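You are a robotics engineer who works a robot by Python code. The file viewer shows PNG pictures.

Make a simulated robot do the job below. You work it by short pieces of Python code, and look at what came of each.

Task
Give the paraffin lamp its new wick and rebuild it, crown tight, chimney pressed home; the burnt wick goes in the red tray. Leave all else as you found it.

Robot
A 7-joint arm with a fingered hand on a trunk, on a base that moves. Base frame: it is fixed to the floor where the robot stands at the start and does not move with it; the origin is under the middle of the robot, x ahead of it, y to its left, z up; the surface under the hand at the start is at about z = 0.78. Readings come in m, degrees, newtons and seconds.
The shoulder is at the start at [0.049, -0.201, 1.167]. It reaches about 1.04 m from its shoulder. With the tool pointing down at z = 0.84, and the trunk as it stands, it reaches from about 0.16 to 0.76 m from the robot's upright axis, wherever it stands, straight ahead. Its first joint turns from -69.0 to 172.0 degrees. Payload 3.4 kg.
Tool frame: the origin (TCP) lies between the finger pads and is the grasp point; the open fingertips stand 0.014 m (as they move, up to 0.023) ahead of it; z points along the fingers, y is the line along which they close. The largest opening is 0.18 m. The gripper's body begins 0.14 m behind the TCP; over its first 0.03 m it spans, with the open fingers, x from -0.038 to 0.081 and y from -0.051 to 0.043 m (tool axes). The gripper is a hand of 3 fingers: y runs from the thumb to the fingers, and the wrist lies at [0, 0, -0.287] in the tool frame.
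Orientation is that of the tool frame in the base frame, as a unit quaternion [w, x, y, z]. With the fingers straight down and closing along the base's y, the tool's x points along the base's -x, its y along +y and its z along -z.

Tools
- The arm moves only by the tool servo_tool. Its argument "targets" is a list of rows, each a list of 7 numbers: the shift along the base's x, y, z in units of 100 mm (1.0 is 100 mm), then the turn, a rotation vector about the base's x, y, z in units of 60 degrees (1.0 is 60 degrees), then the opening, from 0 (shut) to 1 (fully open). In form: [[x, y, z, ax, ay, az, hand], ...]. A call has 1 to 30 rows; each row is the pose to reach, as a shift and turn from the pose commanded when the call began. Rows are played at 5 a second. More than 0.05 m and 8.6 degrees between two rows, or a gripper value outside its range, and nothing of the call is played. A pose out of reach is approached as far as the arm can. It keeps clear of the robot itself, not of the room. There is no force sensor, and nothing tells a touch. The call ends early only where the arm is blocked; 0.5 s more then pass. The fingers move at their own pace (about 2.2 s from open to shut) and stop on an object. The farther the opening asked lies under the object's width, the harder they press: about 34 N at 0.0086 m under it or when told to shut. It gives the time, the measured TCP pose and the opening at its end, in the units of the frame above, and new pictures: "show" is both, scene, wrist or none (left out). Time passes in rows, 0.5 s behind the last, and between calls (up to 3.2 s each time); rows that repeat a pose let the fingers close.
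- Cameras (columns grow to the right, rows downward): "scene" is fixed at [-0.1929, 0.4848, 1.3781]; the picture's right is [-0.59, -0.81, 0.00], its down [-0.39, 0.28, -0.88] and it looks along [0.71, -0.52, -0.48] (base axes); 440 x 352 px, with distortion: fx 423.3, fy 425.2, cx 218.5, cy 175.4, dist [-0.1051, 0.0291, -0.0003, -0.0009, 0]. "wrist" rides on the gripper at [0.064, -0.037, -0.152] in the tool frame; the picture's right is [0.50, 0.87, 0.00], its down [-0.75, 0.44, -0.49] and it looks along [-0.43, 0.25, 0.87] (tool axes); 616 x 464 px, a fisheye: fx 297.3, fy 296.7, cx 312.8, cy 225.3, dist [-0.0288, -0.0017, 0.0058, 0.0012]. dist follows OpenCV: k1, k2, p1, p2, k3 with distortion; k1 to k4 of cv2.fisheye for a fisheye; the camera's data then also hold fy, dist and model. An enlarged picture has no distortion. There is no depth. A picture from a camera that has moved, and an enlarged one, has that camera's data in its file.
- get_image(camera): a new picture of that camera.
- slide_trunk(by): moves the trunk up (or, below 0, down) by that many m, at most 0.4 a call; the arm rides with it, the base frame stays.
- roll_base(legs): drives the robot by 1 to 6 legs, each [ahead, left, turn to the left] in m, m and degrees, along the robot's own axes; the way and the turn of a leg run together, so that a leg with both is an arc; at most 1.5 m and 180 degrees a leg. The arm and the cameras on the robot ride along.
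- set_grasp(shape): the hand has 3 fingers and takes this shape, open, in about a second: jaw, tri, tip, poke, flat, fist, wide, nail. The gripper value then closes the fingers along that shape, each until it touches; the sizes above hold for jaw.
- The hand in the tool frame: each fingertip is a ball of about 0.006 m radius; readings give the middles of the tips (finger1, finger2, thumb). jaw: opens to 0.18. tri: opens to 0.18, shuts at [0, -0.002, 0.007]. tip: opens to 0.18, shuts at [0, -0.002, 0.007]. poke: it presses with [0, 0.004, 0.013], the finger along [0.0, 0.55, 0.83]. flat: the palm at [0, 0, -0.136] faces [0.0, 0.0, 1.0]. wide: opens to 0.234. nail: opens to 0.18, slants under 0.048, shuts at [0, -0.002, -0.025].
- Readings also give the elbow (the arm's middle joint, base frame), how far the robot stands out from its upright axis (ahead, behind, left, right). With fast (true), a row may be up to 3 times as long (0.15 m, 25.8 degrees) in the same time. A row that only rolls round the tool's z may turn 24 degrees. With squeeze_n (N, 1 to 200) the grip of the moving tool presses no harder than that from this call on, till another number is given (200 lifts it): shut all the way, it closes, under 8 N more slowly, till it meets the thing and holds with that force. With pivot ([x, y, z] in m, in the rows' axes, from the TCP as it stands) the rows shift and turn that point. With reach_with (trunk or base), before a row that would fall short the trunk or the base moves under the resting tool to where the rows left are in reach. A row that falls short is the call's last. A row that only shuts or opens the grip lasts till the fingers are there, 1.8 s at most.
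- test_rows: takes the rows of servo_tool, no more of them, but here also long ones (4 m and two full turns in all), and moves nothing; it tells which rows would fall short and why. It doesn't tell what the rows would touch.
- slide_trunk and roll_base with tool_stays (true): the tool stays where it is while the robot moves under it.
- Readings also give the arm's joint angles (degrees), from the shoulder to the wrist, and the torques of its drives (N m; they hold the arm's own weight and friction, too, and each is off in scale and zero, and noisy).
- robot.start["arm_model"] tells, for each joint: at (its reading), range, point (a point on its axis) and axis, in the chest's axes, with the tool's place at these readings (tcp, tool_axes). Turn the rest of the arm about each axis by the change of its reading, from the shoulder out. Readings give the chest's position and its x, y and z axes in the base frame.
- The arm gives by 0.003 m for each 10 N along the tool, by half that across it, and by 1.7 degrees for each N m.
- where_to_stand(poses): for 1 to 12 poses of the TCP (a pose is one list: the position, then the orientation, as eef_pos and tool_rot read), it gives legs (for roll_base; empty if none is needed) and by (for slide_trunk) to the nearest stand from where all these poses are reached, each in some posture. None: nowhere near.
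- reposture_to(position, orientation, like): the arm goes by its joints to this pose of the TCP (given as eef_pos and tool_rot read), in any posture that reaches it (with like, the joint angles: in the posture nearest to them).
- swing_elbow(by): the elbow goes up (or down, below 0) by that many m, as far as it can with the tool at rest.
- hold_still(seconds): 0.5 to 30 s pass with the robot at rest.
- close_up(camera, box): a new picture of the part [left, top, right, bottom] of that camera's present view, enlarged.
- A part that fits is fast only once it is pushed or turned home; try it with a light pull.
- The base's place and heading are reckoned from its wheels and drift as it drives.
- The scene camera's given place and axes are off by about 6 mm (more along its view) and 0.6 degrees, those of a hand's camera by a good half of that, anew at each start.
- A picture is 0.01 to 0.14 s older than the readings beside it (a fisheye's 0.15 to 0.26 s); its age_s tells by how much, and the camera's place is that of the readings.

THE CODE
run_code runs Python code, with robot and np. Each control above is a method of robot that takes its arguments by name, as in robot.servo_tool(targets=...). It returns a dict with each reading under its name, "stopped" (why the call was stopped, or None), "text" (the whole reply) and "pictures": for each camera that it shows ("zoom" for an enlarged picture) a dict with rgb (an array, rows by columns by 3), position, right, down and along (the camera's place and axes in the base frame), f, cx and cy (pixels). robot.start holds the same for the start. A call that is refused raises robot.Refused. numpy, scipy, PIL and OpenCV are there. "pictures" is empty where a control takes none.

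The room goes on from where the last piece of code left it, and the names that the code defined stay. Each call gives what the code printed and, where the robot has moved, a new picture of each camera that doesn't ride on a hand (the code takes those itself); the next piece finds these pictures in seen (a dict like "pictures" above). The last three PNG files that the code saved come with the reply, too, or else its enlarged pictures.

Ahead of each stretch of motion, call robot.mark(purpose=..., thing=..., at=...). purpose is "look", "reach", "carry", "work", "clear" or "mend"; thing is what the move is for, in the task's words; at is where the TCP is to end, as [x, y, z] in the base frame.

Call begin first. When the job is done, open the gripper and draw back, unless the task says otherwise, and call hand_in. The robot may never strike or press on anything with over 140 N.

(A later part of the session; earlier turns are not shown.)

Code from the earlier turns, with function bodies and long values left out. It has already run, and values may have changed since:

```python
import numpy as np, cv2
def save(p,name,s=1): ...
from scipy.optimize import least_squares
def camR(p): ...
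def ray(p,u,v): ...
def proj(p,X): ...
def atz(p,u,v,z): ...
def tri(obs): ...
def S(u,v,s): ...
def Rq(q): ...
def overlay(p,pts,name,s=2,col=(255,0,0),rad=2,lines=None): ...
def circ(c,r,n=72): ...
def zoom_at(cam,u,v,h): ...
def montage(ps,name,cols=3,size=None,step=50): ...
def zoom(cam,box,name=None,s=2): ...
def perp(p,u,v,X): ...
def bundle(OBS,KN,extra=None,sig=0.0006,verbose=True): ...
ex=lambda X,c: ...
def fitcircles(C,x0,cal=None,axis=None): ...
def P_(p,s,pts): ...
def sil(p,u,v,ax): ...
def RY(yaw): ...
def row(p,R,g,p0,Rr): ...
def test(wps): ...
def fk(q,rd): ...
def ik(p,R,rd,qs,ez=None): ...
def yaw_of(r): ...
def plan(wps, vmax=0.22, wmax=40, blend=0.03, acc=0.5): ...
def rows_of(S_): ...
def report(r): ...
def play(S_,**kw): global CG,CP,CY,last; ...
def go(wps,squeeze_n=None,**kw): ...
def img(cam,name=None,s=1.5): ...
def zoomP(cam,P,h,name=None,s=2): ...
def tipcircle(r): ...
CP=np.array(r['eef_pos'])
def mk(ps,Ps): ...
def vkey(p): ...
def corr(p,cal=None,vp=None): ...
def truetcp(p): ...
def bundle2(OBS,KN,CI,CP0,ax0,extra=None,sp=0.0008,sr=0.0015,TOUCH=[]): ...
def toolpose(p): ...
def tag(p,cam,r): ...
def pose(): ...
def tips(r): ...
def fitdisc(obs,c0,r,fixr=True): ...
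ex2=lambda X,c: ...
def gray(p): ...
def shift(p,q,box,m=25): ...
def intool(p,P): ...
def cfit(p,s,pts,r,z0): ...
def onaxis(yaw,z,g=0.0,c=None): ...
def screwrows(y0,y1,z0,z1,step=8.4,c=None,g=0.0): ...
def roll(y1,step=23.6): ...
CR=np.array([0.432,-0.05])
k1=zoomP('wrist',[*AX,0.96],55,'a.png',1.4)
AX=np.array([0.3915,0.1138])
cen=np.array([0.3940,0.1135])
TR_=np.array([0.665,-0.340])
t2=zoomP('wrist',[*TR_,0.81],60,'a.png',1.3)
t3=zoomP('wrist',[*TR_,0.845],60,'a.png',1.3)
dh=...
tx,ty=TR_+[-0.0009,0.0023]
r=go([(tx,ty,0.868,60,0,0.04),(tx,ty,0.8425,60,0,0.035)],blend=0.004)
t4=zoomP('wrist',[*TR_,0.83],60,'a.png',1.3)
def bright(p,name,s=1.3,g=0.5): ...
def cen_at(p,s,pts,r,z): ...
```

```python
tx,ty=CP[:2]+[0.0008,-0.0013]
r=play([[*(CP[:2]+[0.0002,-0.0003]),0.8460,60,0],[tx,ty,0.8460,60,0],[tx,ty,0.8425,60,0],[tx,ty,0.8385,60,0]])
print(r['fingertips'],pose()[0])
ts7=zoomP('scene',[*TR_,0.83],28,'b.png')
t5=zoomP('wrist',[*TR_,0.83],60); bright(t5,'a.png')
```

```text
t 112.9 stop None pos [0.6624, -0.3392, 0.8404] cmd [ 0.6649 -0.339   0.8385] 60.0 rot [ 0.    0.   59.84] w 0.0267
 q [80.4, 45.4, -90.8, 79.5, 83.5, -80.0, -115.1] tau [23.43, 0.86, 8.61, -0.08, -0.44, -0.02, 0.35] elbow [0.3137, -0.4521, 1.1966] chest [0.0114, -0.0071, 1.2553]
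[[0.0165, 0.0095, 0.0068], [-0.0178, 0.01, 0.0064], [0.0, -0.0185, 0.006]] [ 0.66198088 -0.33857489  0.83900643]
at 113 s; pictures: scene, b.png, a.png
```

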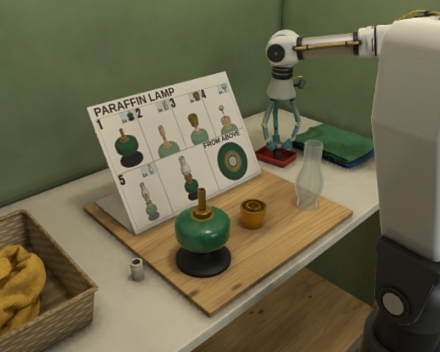

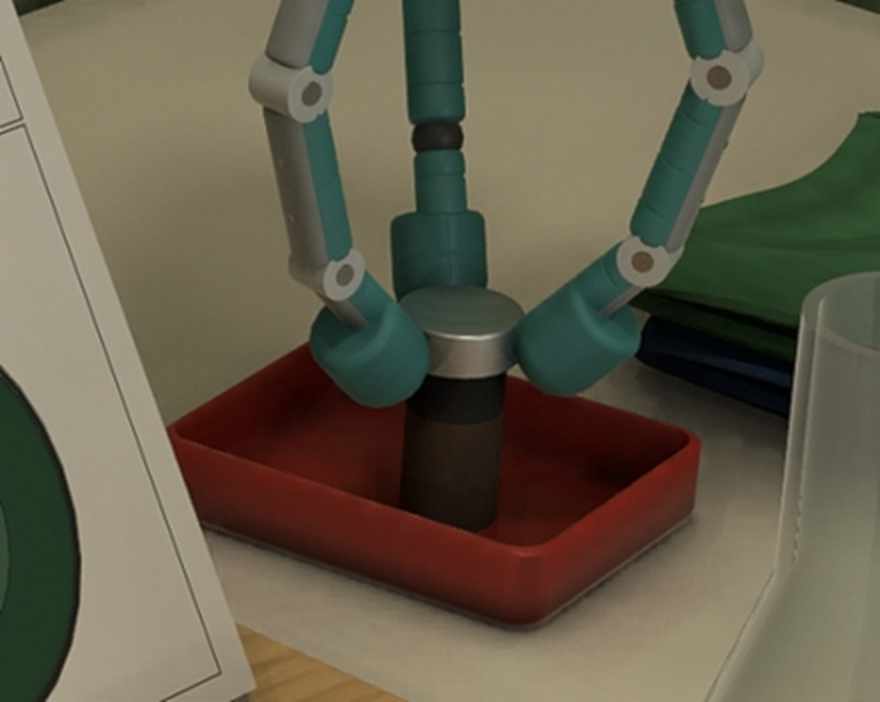

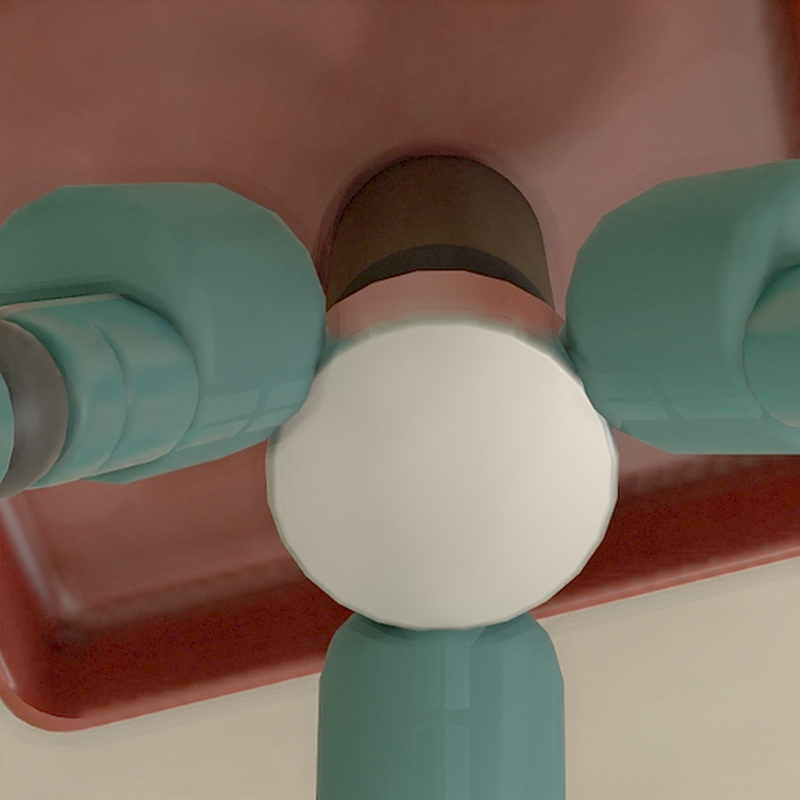

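```python
robot.mark(purpose='clear',thing='flame spreader',at=[tx,ty,0.87])
r=play([[tx,ty,0.8378,60,0.0],[tx,ty,0.8378,60,0.17],[tx,ty,0.8378,60,0.22],[tx,ty,0.8385,60,0.28]])
t6=zoomP('wrist',[*TR_,0.83],60); ts8=zoomP('scene',[*TR_,0.83],28); tcmd=CP.copy()
wx,wy=0.4366,0.2428
robot.mark(purpose='reach',thing='new wick',at=[wx,wy,0.82])
r=go([(tx,ty,0.87,60,0.28,0.1),(tx,ty,0.98,60,0.28),(0.575,-0.24,1.03,60,0.27),(wx+0.005,wy-0.01,1.02,60,0.26),(wx,wy,0.93,60,0.26,0.18),(wx,wy,0.856,60,0.26,0.12)],blend=0.05)
print(r['fingertips'],pose()[0])
a6=zoomP('wrist',[wx,wy,0.82],55,'a.png',1.3)
b6=zoomP('scene',[wx,wy,0.825],30,'b.png',2)
ts9=zoomP('scene',[*TR_,0.83],28,'c.png')
```

```text
t 114.7 stop None pos [0.6631, -0.3384, 0.8386] cmd [ 0.6649 -0.339   0.8385] 60.0 rot [ 0.12  0.12 59.84] w 0.0499
 q [80.3, 45.3, -90.8, 79.4, 83.4, -79.9, -115.0] tau [25.43, 0.9, 8.93, 0.2, -0.54, -0.21, 0.37] elbow [0.3174, -0.4508, 1.2009] chest [0.0115, -0.007, 1.2553]
t 120.8 stop None pos [0.4358, 0.2433, 0.8571] cmd [0.4366 0.2428 0.856 ] 60.0 rot [ 0.12  0.   59.84] w 0.0461
 q [84.6, -7.6, -99.5, 92.2, 82.4, -81.8, -48.9] tau [21.57, -2.07, 9.04, 0.02, -0.56, -0.05, 0.26] elbow [0.4013, -0.118, 1.2009] chest [0.0132, -0.001, 1.2529]
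[[0.0258, 0.0148, 0.007], [-0.0248, 0.0145, 0.0081], [-0.0001, -0.03, 0.0068]] [0.43679834 0.24492051 0.85684858]
at 121 s; pictures: scene, a.png, b.png, c.png
```

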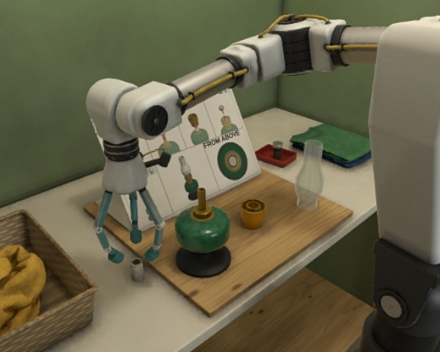

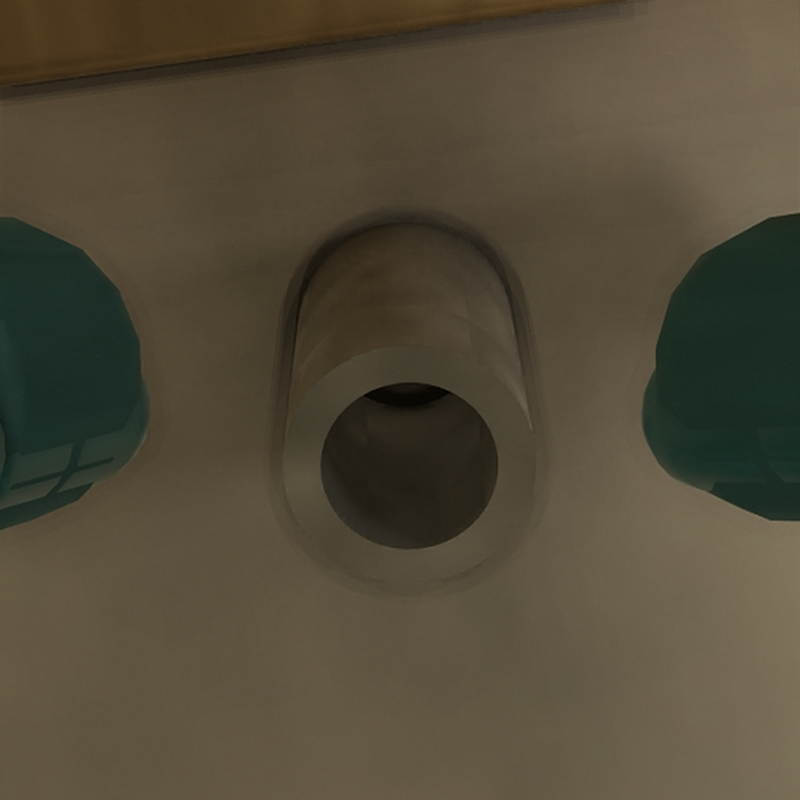

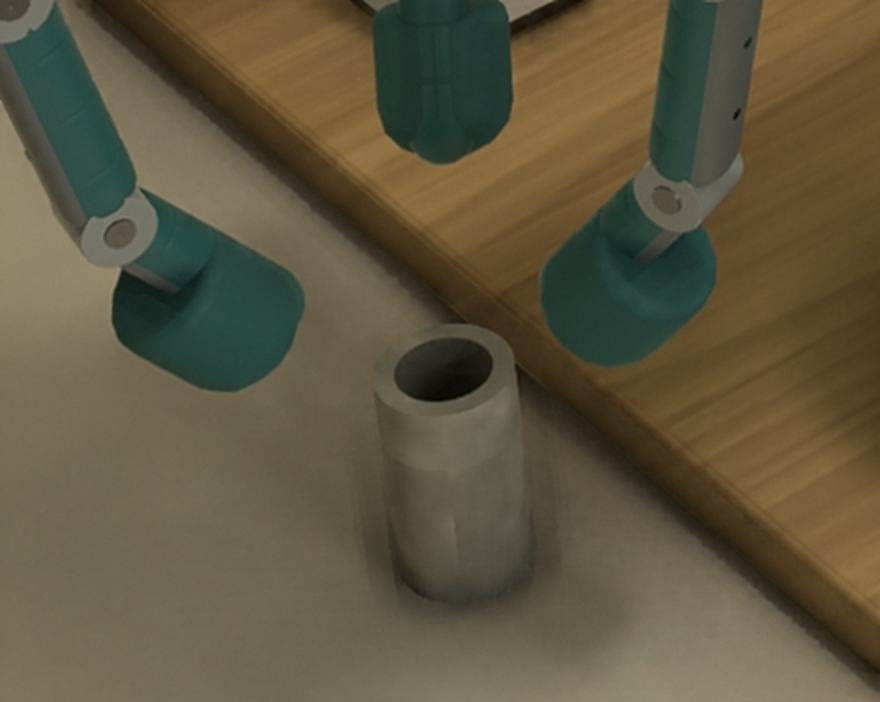

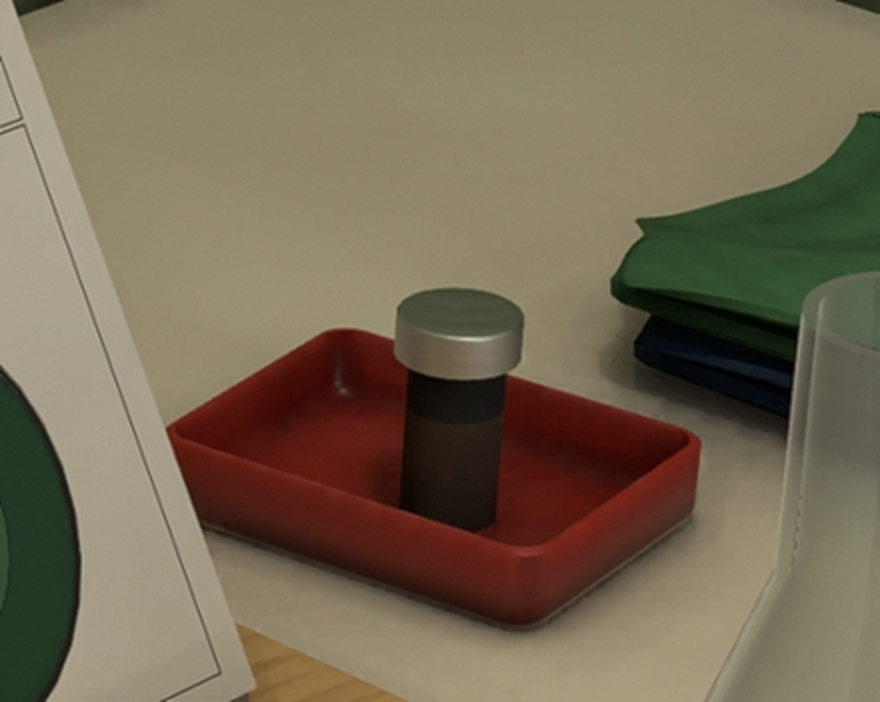

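```python
H=tri([(corr(a6),*S(409,464,1.3)),(corr(b6),*S(444,369,2))])[0]; H2=atz(corr(a6),*S(409,464,1.3),0.8242); print(H,H2)
d=H2[:2]-pose()[0][:2]+[0.0003,-0.0002]; print(d)
wx,wy=CP[:2]+d*0.7
r=go([(wx,wy,0.8195,60,0.24,0.05)])
print(pose()[0])
a7=zoomP('wrist',[wx,wy,0.815],55,'a.png',1.3)
b7=zoomP('scene',[wx,wy,0.81],30,'b.png',2)
```

```text
[0.43491197 0.24499958 0.82400617] [0.43525319 0.2454602  0.8242    ]
[-0.00124514  0.00033969]
t 122.2 stop None pos [0.4345, 0.2432, 0.8208] cmd [0.4357 0.243  0.8195] 60.0 rot [ 0.12  0.   59.84] w 0.043
 q [81.8, -8.2, -102.8, 90.4, 79.8, -78.9, -49.2] tau [21.63, -2.64, 9.0, 0.5, -0.54, -0.07, 0.37] elbow [0.3979, -0.1138, 1.1848] chest [0.013, -0.0024, 1.2555]
[0.4337174  0.24476274 0.82172235]
at 122 s; pictures: scene, a.png, b.png
```

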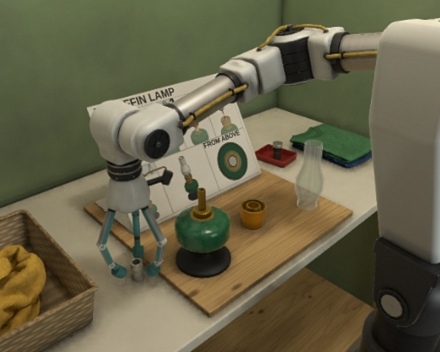

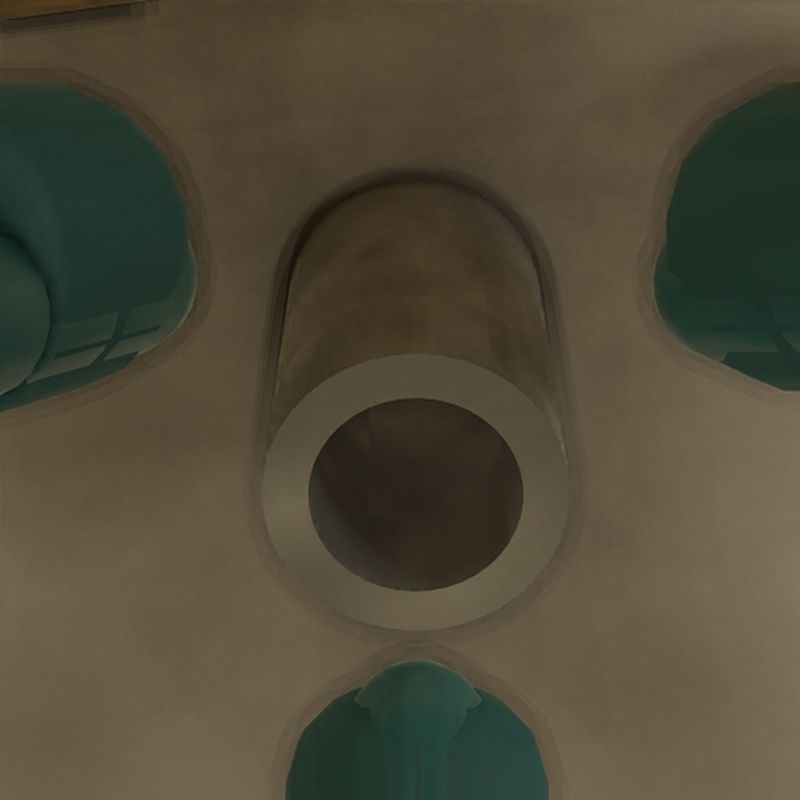

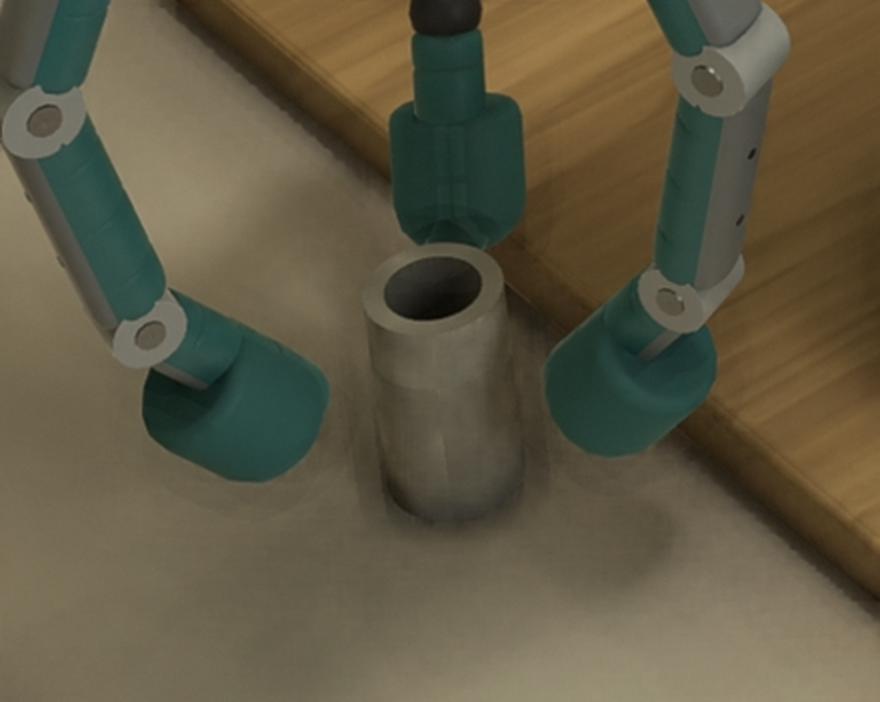

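```python
r=play([[wx+0.0003,wy,0.8195,60,0.17],[wx+0.0003,wy,0.8195,60,0.0]],squeeze_n=12)
print(r['fingertips'],tipcircle(r)[:2],pose()[0])
b8=zoomP('scene',[wx,wy,0.81],30,'c.png',2)
robot.mark(purpose='carry',thing='new wick',at=[*cen,0.959])
r=go([(wx,wy,0.86,60,0,0.1),(wx,wy,1.035,60,0),(*cen,1.035,60,0,0.15),(*cen,1.012,60,0,0.04)],blend=0.025)
print(r['fingertips'],tipcircle(r)[:2],pose()[0])
n1=zoomP('wrist',[*AX,0.975],55,'a.png',1.4)
ns1=zoomP('scene',[*AX,0.975],28,'b.png')
```

```text
t 123.6 stop None pos [0.4347, 0.243, 0.8207] cmd [0.436  0.243  0.8195] 60.0 rot [ 0.12  0.   59.84] w 0.0266
 q [81.8, -8.2, -102.8, 90.4, 79.8, -78.9, -49.2] tau [22.24, -3.03, 9.62, 0.27, -0.45, -0.17, 0.32] elbow [0.3979, -0.1138, 1.1848] chest [0.013, -0.0024, 1.2555]
[[0.0133, 0.0079, 0.0047], [-0.0121, 0.0073, 0.0054], [0.0003, -0.0162, 0.0048]] (array([ 0.00080112, -0.00091409,  0.00496667]), np.float64(0.015294122192259684)) [0.43386917 0.24454943 0.82161578]
t 126.7 stop None pos [0.392, 0.113, 1.0124] cmd [0.394  0.1135 1.012 ] 60.0 rot [ 0.12  0.   59.84] w 0.0274
 q [95.1, 12.4, -85.8, 121.0, 95.4, -92.6, -41.0] tau [21.05, -0.95, 9.12, -0.9, -0.56, -0.06, 0.37] elbow [0.4116, -0.2521, 1.2822] chest [0.0126, -0.0021, 1.257]
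[[0.0133, 0.0079, 0.0047], [-0.012, 0.0071, 0.0052], [0.0003, -0.0162, 0.0048]] (array([ 0.00091805, -0.00097717,  0.0049    ]), np.float64(0.015235376081293042)) [0.39225678 0.11315601 1.01191914]
at 127 s; pictures: scene, c.png, a.png, b.png
```

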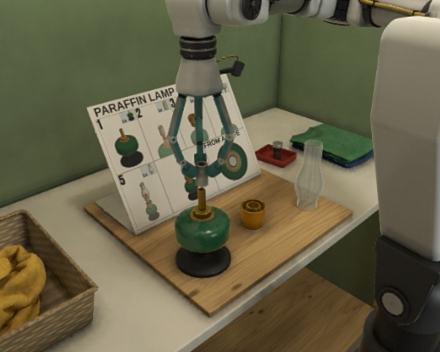

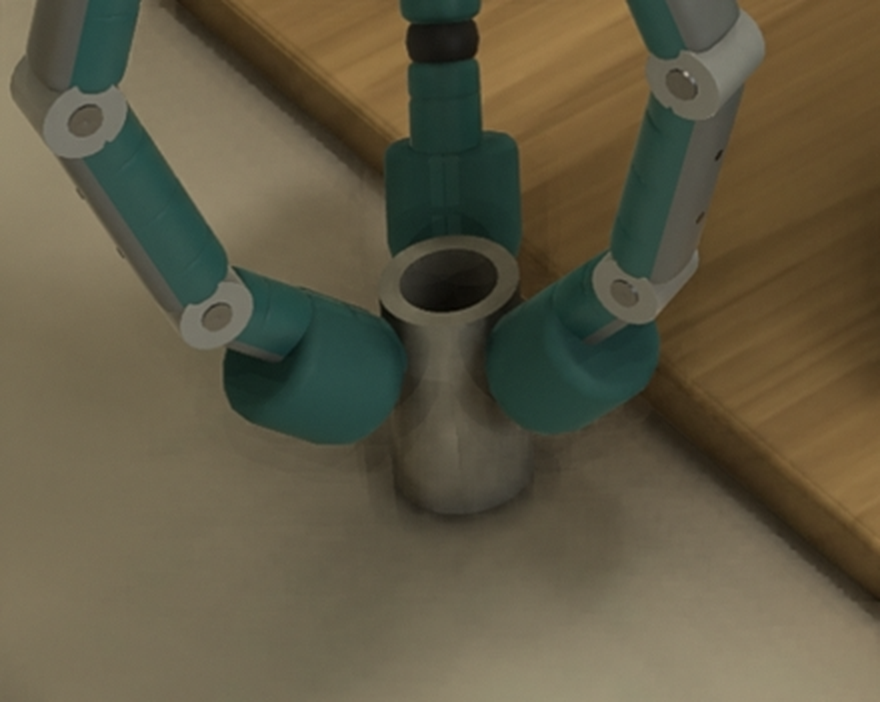

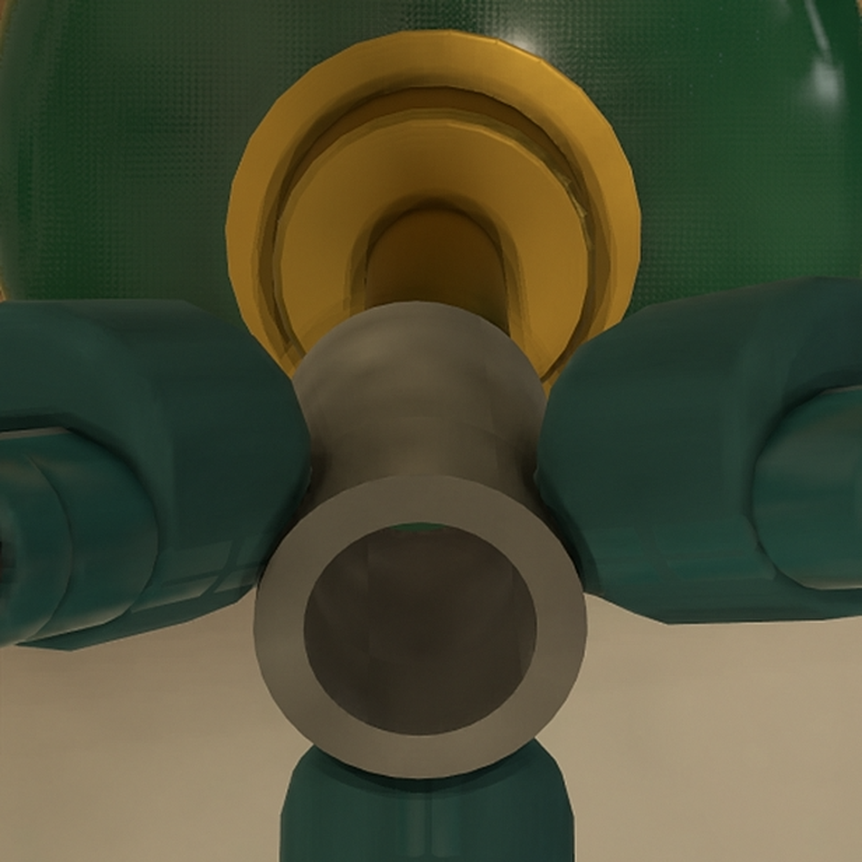

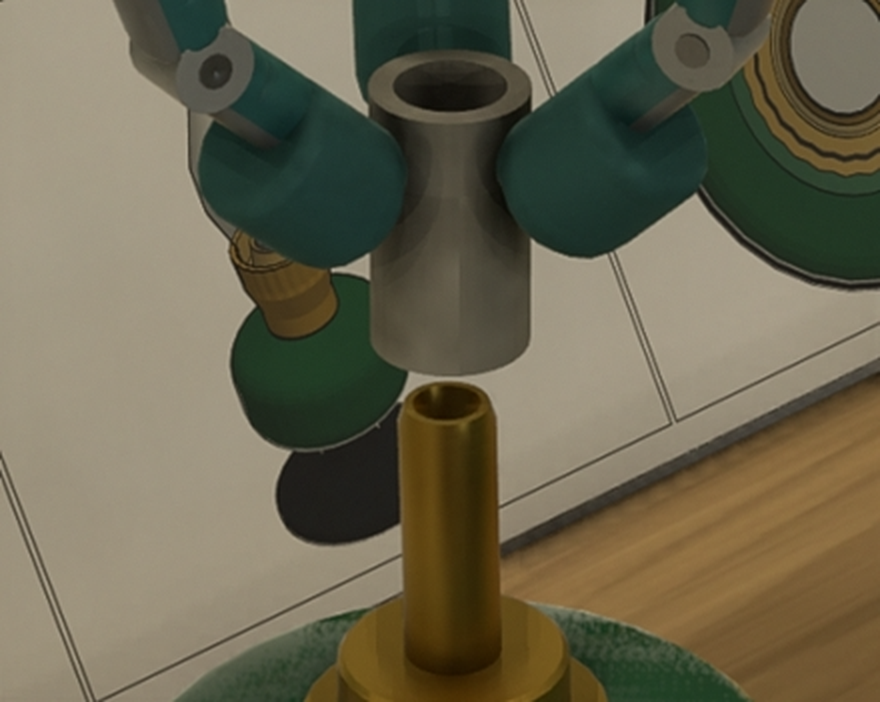

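```python
print('ref flange k1',cen_at(k1,1.4,[(205,270),(642,262),(424,53),(270,115),(580,113),(240,385),(610,385)],0.0243,0.9100),'tube',atz(corr(k1),*S(426,467,1.4),0.9653))
fl=cen_at(n1,1.4,[(226,235),(641,232),(433,29),(285,90),(582,90),(255,335),(612,335)],0.0243,0.9100); print('flange',fl)
top=tri([(corr(n1),*S(420,627,1.4)),(corr(ns1),*S(450,86,2))]); print('top',top)
zt=top[0][2]
print('top by wrist',cen_at(n1,1.4,[(254,625),(587,625),(420,474),(420,779)],0.0119,zt))
print('bot by wrist',cen_at(n1,1.4,[(421,301),(360,316),(482,316),(310,355),(531,355)],0.0119,zt-0.0416))
print('scene: wick bot',sil(ns1,*S(450.5,338,2),AX),'top',sil(ns1,*S(450,86,2),AX),'tube top',sil(ns1,*S(448,402,2),AX),'tube foot',sil(ns1,*S(454,650,2),AX))
```

```text
ref flange k1 (array([0.39139996, 0.11384208]), 0.39) tube [0.3914858  0.11370679 0.9653    ]
flange (array([0.39059382, 0.11385373]), 0.56)
top (array([0.39271457, 0.11098022, 1.0171265 ]), [np.float64(4.637402493457165e-05), np.float64(4.637402493453919e-05)])
top by wrist (array([0.39265449, 0.111356  ]), 0.2)
bot by wrist (array([0.39244986, 0.11182508]), 0.06)
scene: wick bot (np.float64(0.9763), -0.0008) top (np.float64(1.0185), -0.0017) tube top (np.float64(0.9652), -0.0001) tube foot (np.float64(0.9208), -0.0)
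at 127 s; pictures: none, as the robot has not moved
```

```python
nx,ny=CP[:2]+[-0.0016,0.0020]
r=go([(nx,ny,1.004,60,0,0.02)])
print(pose()[0])
n2=zoomP('wrist',[*AX,0.97],55,'a.png',1.4)
ns2=zoomP('scene',[*AX,0.975],28,'b.png')
```

```text
t 127.7 stop None pos [0.3903, 0.1157, 1.0036] cmd [0.3924 0.1155 1.004 ] 60.0 rot [ 0.12  0.   60.  ] w 0.0274
 q [94.4, 12.0, -86.5, 121.2, 94.4, -92.2, -40.6] tau [20.95, -0.77, 9.11, -0.74, -0.58, -0.05, 0.39] elbow [0.4127, -0.2517, 1.2752] chest [0.0127, -0.0018, 1.257]
[0.39021176 0.11544937 1.00481597]
at 128 s; pictures: scene, a.png, b.png
```

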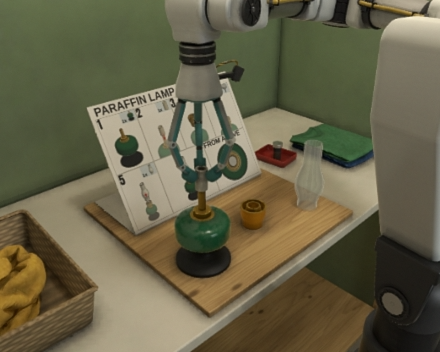

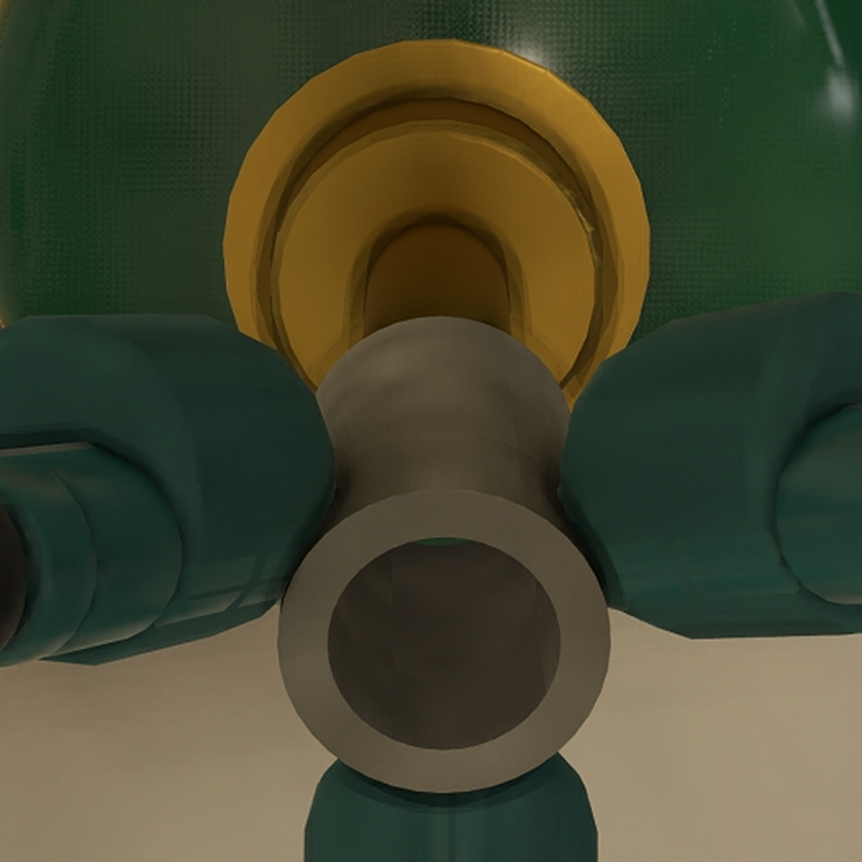

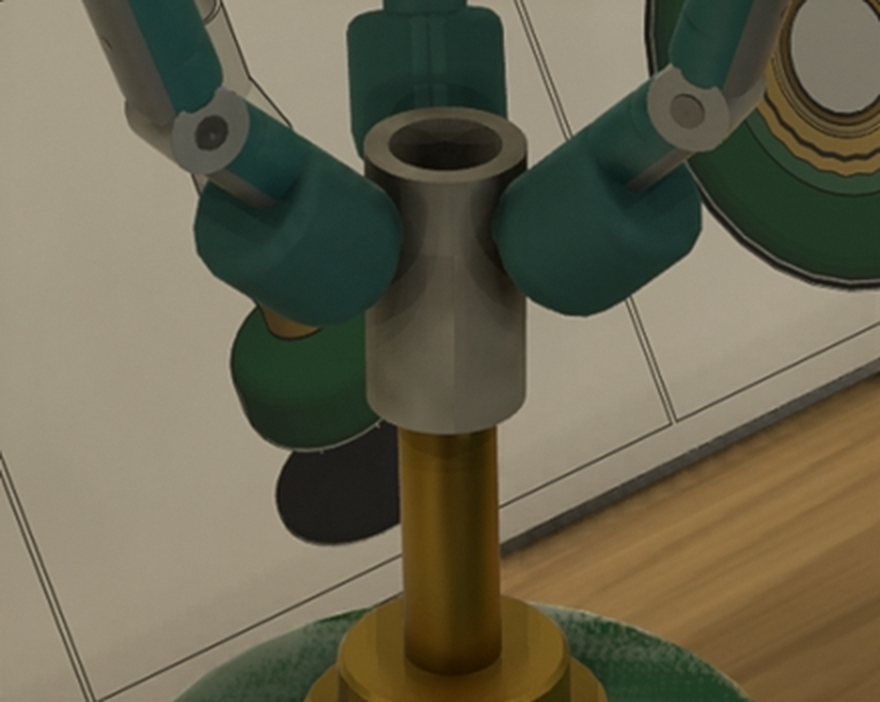

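```python
robot.mark(purpose='work',thing='new wick',at=[nx,ny,0.957])
r=go([(nx+0.0002,ny,0.995,60,0,0.02)])
z=pose()[0][2]; print(pose()[0], r['joint torques'])
if z<0.9975 and r['joint torques'][2]>8.0:
    r=go([(nx+0.0002,ny+0.0003,0.9575,60,0,0.035)])
    print(pose()[0],r['fingertips'])
n3=zoomP('wrist',[*AX,0.955],55,'a.png',1.3)
ns3=zoomP('scene',[*AX,0.94],28,'b.png')
```

```text
t 128.8 stop None pos [0.3892, 0.1154, 0.9943] cmd [0.3926 0.1155 0.995 ] 60.0 rot [ 0.12  0.   60.  ] w 0.0273
 q [93.6, 12.1, -87.4, 121.4, 93.2, -91.6, -40.5] tau [21.02, -0.95, 9.29, -0.55, -0.54, -0.11, 0.38] elbow [0.4102, -0.2525, 1.2736] chest [0.0126, -0.0019, 1.257]
[0.38987974 0.11577386 0.99517881] [21.02, -0.95, 9.29, -0.55, -0.54, -0.11, 0.38]
t 130.6 stop None pos [0.3895, 0.1149, 0.9599] cmd [0.3926 0.1158 0.9575] 60.0 rot [ 0.12  0.   60.  ] w 0.0272
 q [91.9, 12.1, -91.3, 121.5, 89.4, -89.0, -40.4] tau [20.37, -0.74, 8.6, -0.41, -0.34, -0.15, 0.37] elbow [0.4116, -0.2469, 1.2569] chest [0.013, -0.0028, 1.2547]
[0.39009688 0.11578291 0.95903223] [[0.0138, 0.0068, 0.0051], [-0.0113, 0.0066, 0.0046], [-0.0002, -0.0172, 0.0065]]
at 131 s; pictures: scene, a.png, b.png
```

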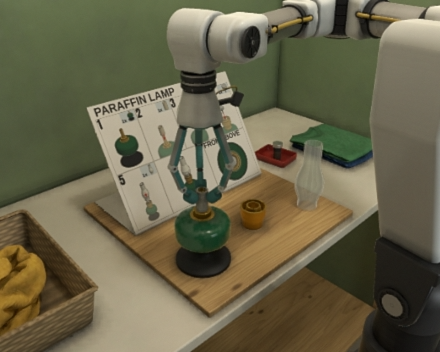

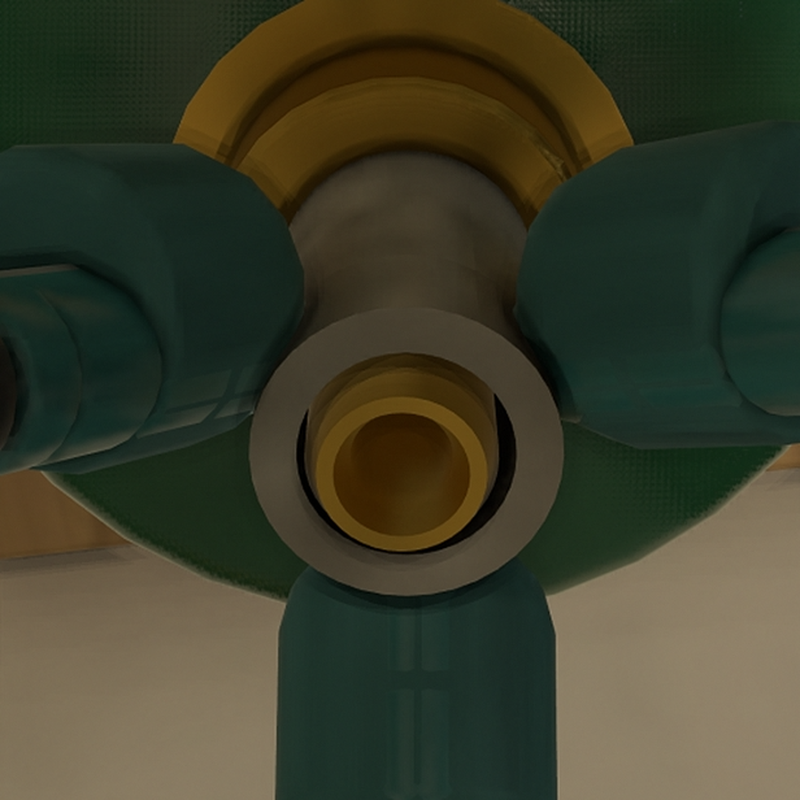

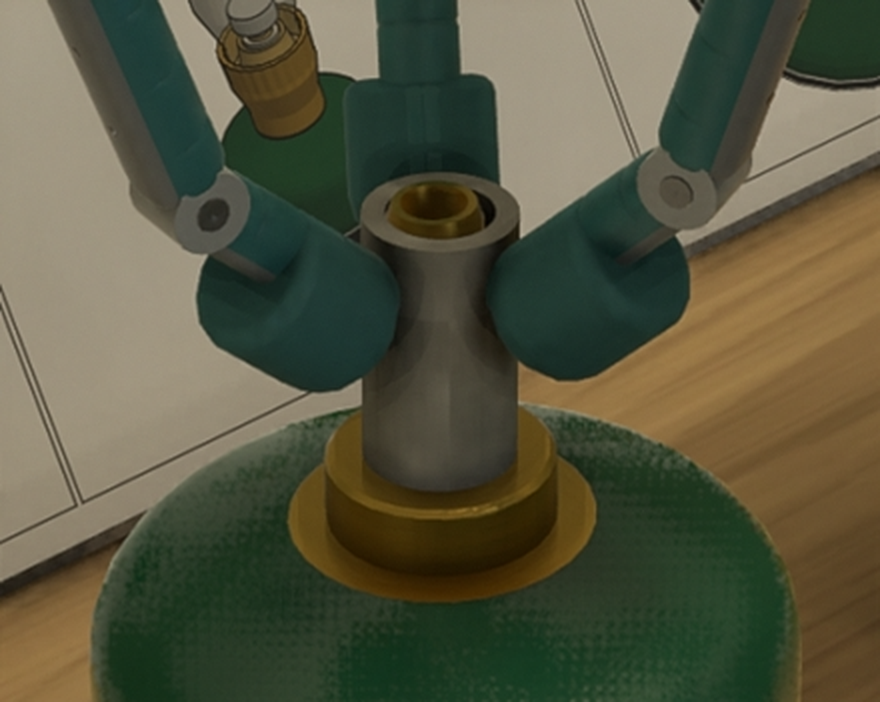

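```python
nx,ny=CP[:2]+[0.0004,0.0003]
r=play([[nx,ny,0.9555,60,0.0]])
ns4=zoomP('scene',[*AX,0.94],28)
robot.mark(purpose='clear',thing='new wick',at=[nx,ny,1.0])
r=play([[nx,ny,0.9565,60,0.14],[nx+0.0005,ny-0.001,0.9575,60,0.20],[nx+0.001,ny-0.002,0.958,60,0.27]])
ns5=zoomP('scene',[*AX,0.94],28,'b.png'); n5=zoomP('wrist',[*AX,0.955],55,'a.png',1.3)
print(shift(ns3,ns4,(178,84,262,128),10),shift(ns4,ns5,(178,84,262,128),10))
CRs=zoomP('scene',[*CR,0.83],28,'c.png')
```

```text
t 131.2 stop None pos [0.3897, 0.1164, 0.9571] cmd [0.393  0.1161 0.9555] 60.0 rot [ 0.12  0.   60.  ] w 0.0273
 q [91.7, 12.0, -91.4, 121.3, 89.2, -88.9, -40.5] tau [19.23, -0.19, 6.92, -0.44, -0.38, -0.23, 0.33] elbow [0.4121, -0.2503, 1.254] chest [0.0125, -0.0028, 1.2548]
t 132.4 stop None pos [0.3922, 0.1144, 0.9584] cmd [0.394  0.1141 0.958 ] 60.0 rot [ 0.12  0.   59.84] w 0.0469
 q [91.8, 12.3, -91.3, 121.4, 89.4, -89.0, -40.8] tau [21.94, -0.62, 9.46, -0.22, -0.49, -0.14, 0.34] elbow [0.4149, -0.2484, 1.2549] chest [0.013, -0.0028, 1.2547]
[-3.09  1.67  0.91] [ 0.05 -0.89  0.9 ]
at 132 s; pictures: scene, b.png, a.png, c.png
```

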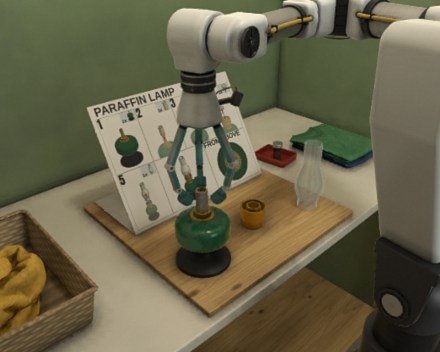

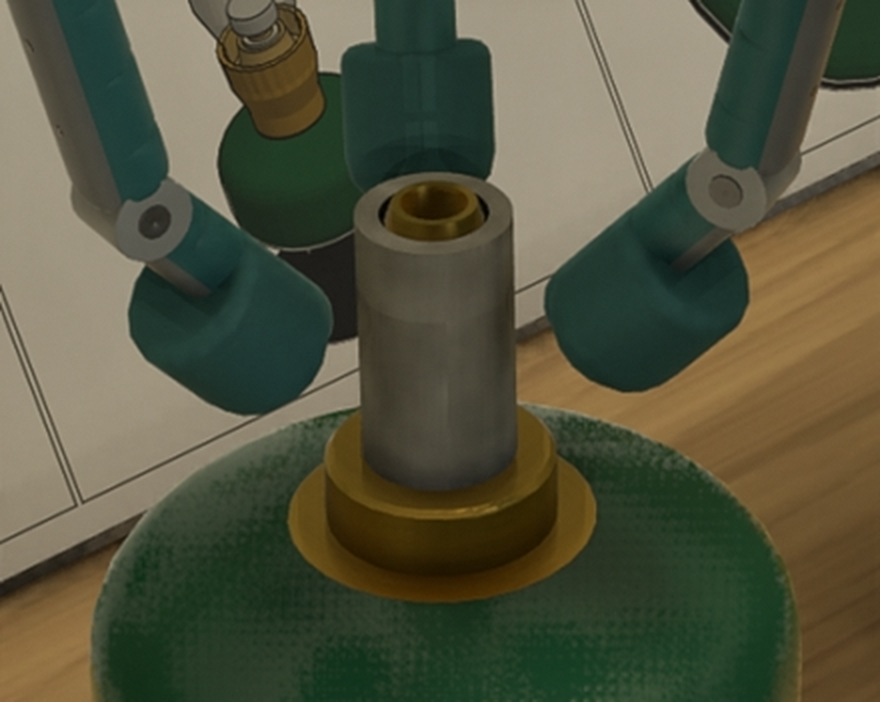

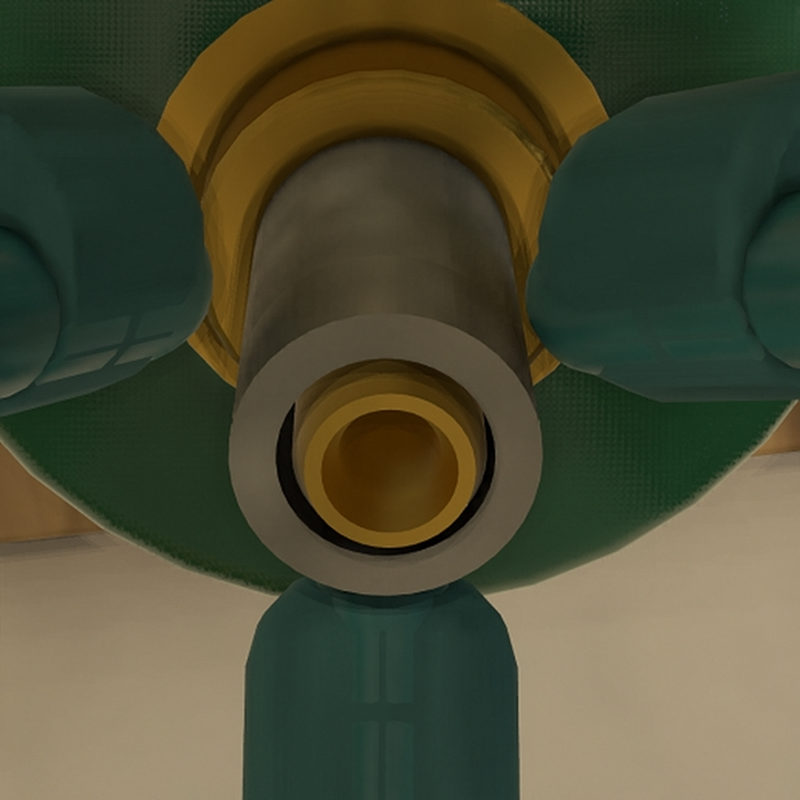

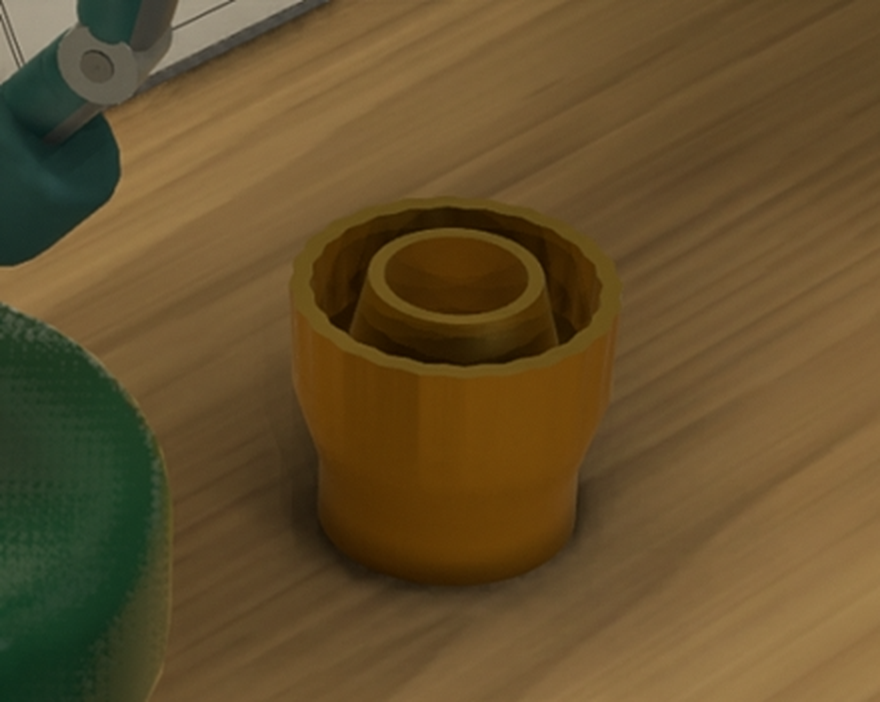

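```python
Pc=atz(corr(CRs),*S(456,276,2),0.8496); print(Pc)
cx_,cy_=0.4280+0.0025,-0.0477-0.0012
robot.mark(purpose='reach',thing='crown',at=[cx_,cy_,0.843])
r=go([(*CP[:2],1.01,68,0.30,0.1),(cx_,cy_,1.0,102,0.44),(cx_,cy_,0.882,120,0.46,0.14)],blend=0.03,wmax=42)
print(pose()[0])
d1=zoomP('wrist',[cx_,cy_,0.85],70,'a.png',1.3)
ds1=zoomP('scene',[*CR,0.84],30,'b.png')
```

```text
[ 0.42740813 -0.04872605  0.8496    ]
t 135.3 stop None pos [0.4276, -0.0488, 0.8818] cmd [ 0.4305 -0.0489  0.882 ] 120.0 rot [ -0.14  -0.14 120.15] w 0.0811
 q [83.1, 36.8, -95.8, 130.2, 77.3, -86.3, -115.9] tau [20.06, -0.66, 8.22, 1.03, -0.5, -0.07, 0.29] elbow [0.3547, -0.4049, 1.2017] chest [0.0132, -0.0043, 1.2552]
[ 0.42931274 -0.050288    0.88365543]
at 135 s; pictures: scene, a.png, b.png
```

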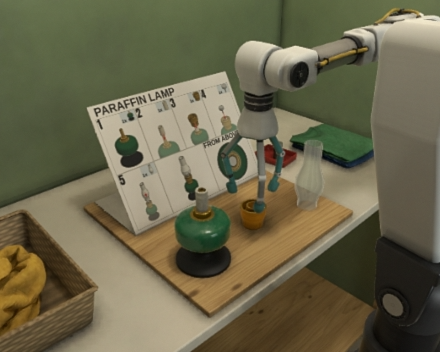

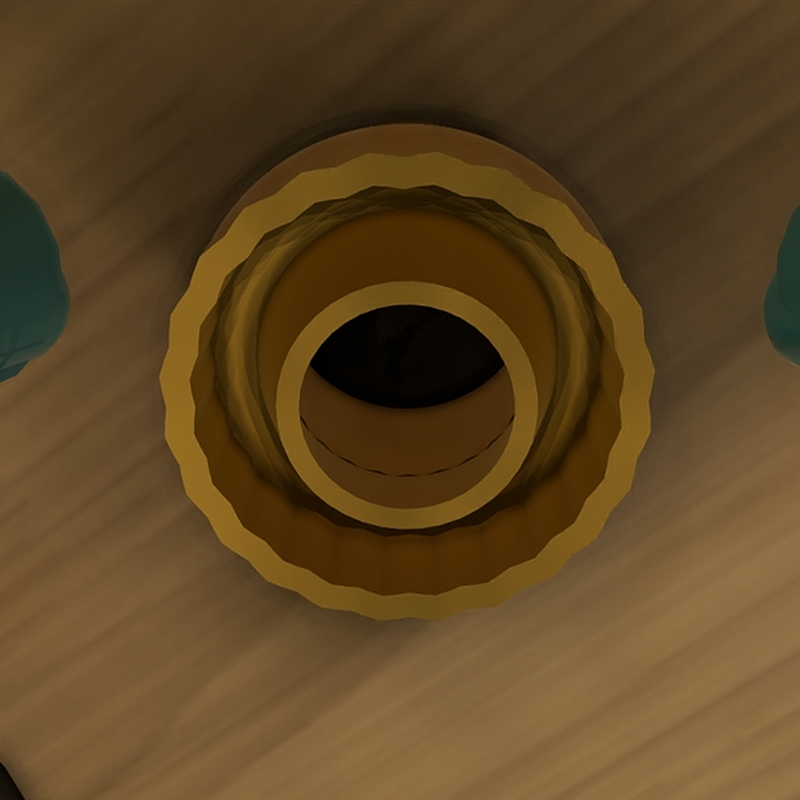

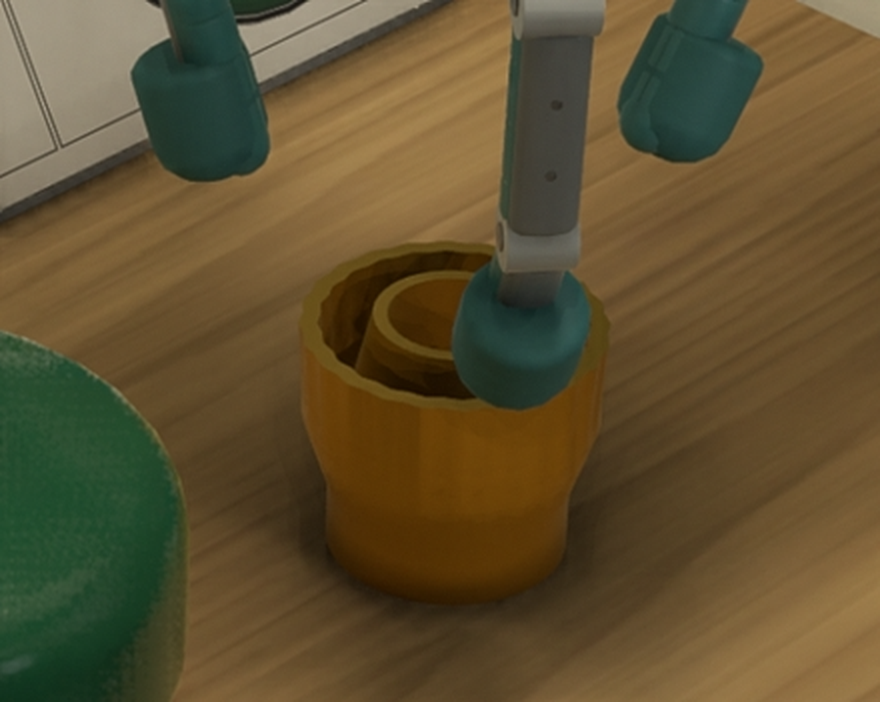

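```python
H=cen_at(d1,1.3,[(276,405),(538,405),(407,281),(407,529)],0.016,0.8496)[0]; print(H)
d=H-pose()[0][:2]-RY(120).apply([0,0.0006,0])[:2]; print(d)
cx_,cy_=CP[:2]+d*0.8
r=go([(cx_,cy_,0.8418,120,0.42,0.06)])
print(pose()[0])
r=play([[cx_,cy_,0.8418,120,0.0]],squeeze_n=30)
print(r['fingertips'],tipcircle(r)[:2],pose()[0])
robot.mark(purpose='carry',thing='crown',at=[*cen,0.963])
ccx,ccy=AX+[0.002,-0.0005]-RY(180).apply([0,0.0012,0])[:2]
r=go([(cx_,cy_,0.88,122,0,0.1),(cx_,cy_,1.04,150,0),(ccx,ccy,1.045,178,0,0.18),(ccx,ccy,1.019,180,0,0.05)],blend=0.025,wmax=42)
print(r['fingertips'],tipcircle(r)[:2],pose()[0])
e1=zoomP('wrist',[*AX,0.985],80,'a.png',1.5)
es1=zoomP('scene',[*AX,0.985],36,'b.png')
```

```text
[ 0.43092506 -0.05043629]
[0.00213193 0.00015172]
t 136.5 stop None pos [0.4297, -0.0491, 0.8439] cmd [ 0.4322 -0.0488  0.8418] 120.0 rot [  0.14  -0.14 119.9 ] w 0.0753
 q [79.5, 36.1, -98.6, 127.8, 72.3, -84.0, -116.5] tau [19.6, -0.11, 8.43, 1.58, -0.58, -0.03, 0.31] elbow [0.3486, -0.4031, 1.1811] chest [0.0132, -0.0043, 1.2551]
[ 0.4283958  -0.04817576  0.84225047]
t 137.9 stop None pos [0.4296, -0.0492, 0.8434] cmd [ 0.4322 -0.0488  0.8418] 120.0 rot [  0.14  -0.14 119.9 ] w 0.0534
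 q [79.4, 36.1, -98.7, 127.8, 72.2, -83.9, -116.5] tau [19.96, 0.37, 8.77, 1.66, -0.62, -0.07, 0.28] elbow [0.3486, -0.4031, 1.1811] chest [0.0133, -0.0043, 1.2551]
[[0.0279, 0.0182, 0.0069], [-0.0288, 0.0176, 0.0075], [-0.0001, -0.0293, 0.0059]] (array([-0.00029037,  0.00281485,  0.00676667]), np.float64(0.03211541318459381)) [ 0.4283132  -0.04817673  0.84184284]
t 141.0 stop None pos [0.3904, 0.1146, 1.0208] cmd [0.3935 0.1145 1.019 ] 180.0 rot [ -0.18  -0.36 179.88] w 0.0534
 q [96.0, 12.1, -84.2, 121.0, 96.6, -93.6, -160.6] tau [21.23, 0.12, 9.4, -1.13, -0.64, -0.04, 0.34] elbow [0.4101, -0.2515, 1.2808] chest [0.0144, -0.0031, 1.2518]
[[0.0278, 0.0177, 0.0072], [-0.0266, 0.0167, 0.007], [-0.0001, -0.0293, 0.0059]] (array([0.00088128, 0.00189845, 0.0067    ]), np.float64(0.031213882030599455)) [0.39172397 0.11462776 1.01880456]
at 141 s; pictures: scene, a.png, b.png
```

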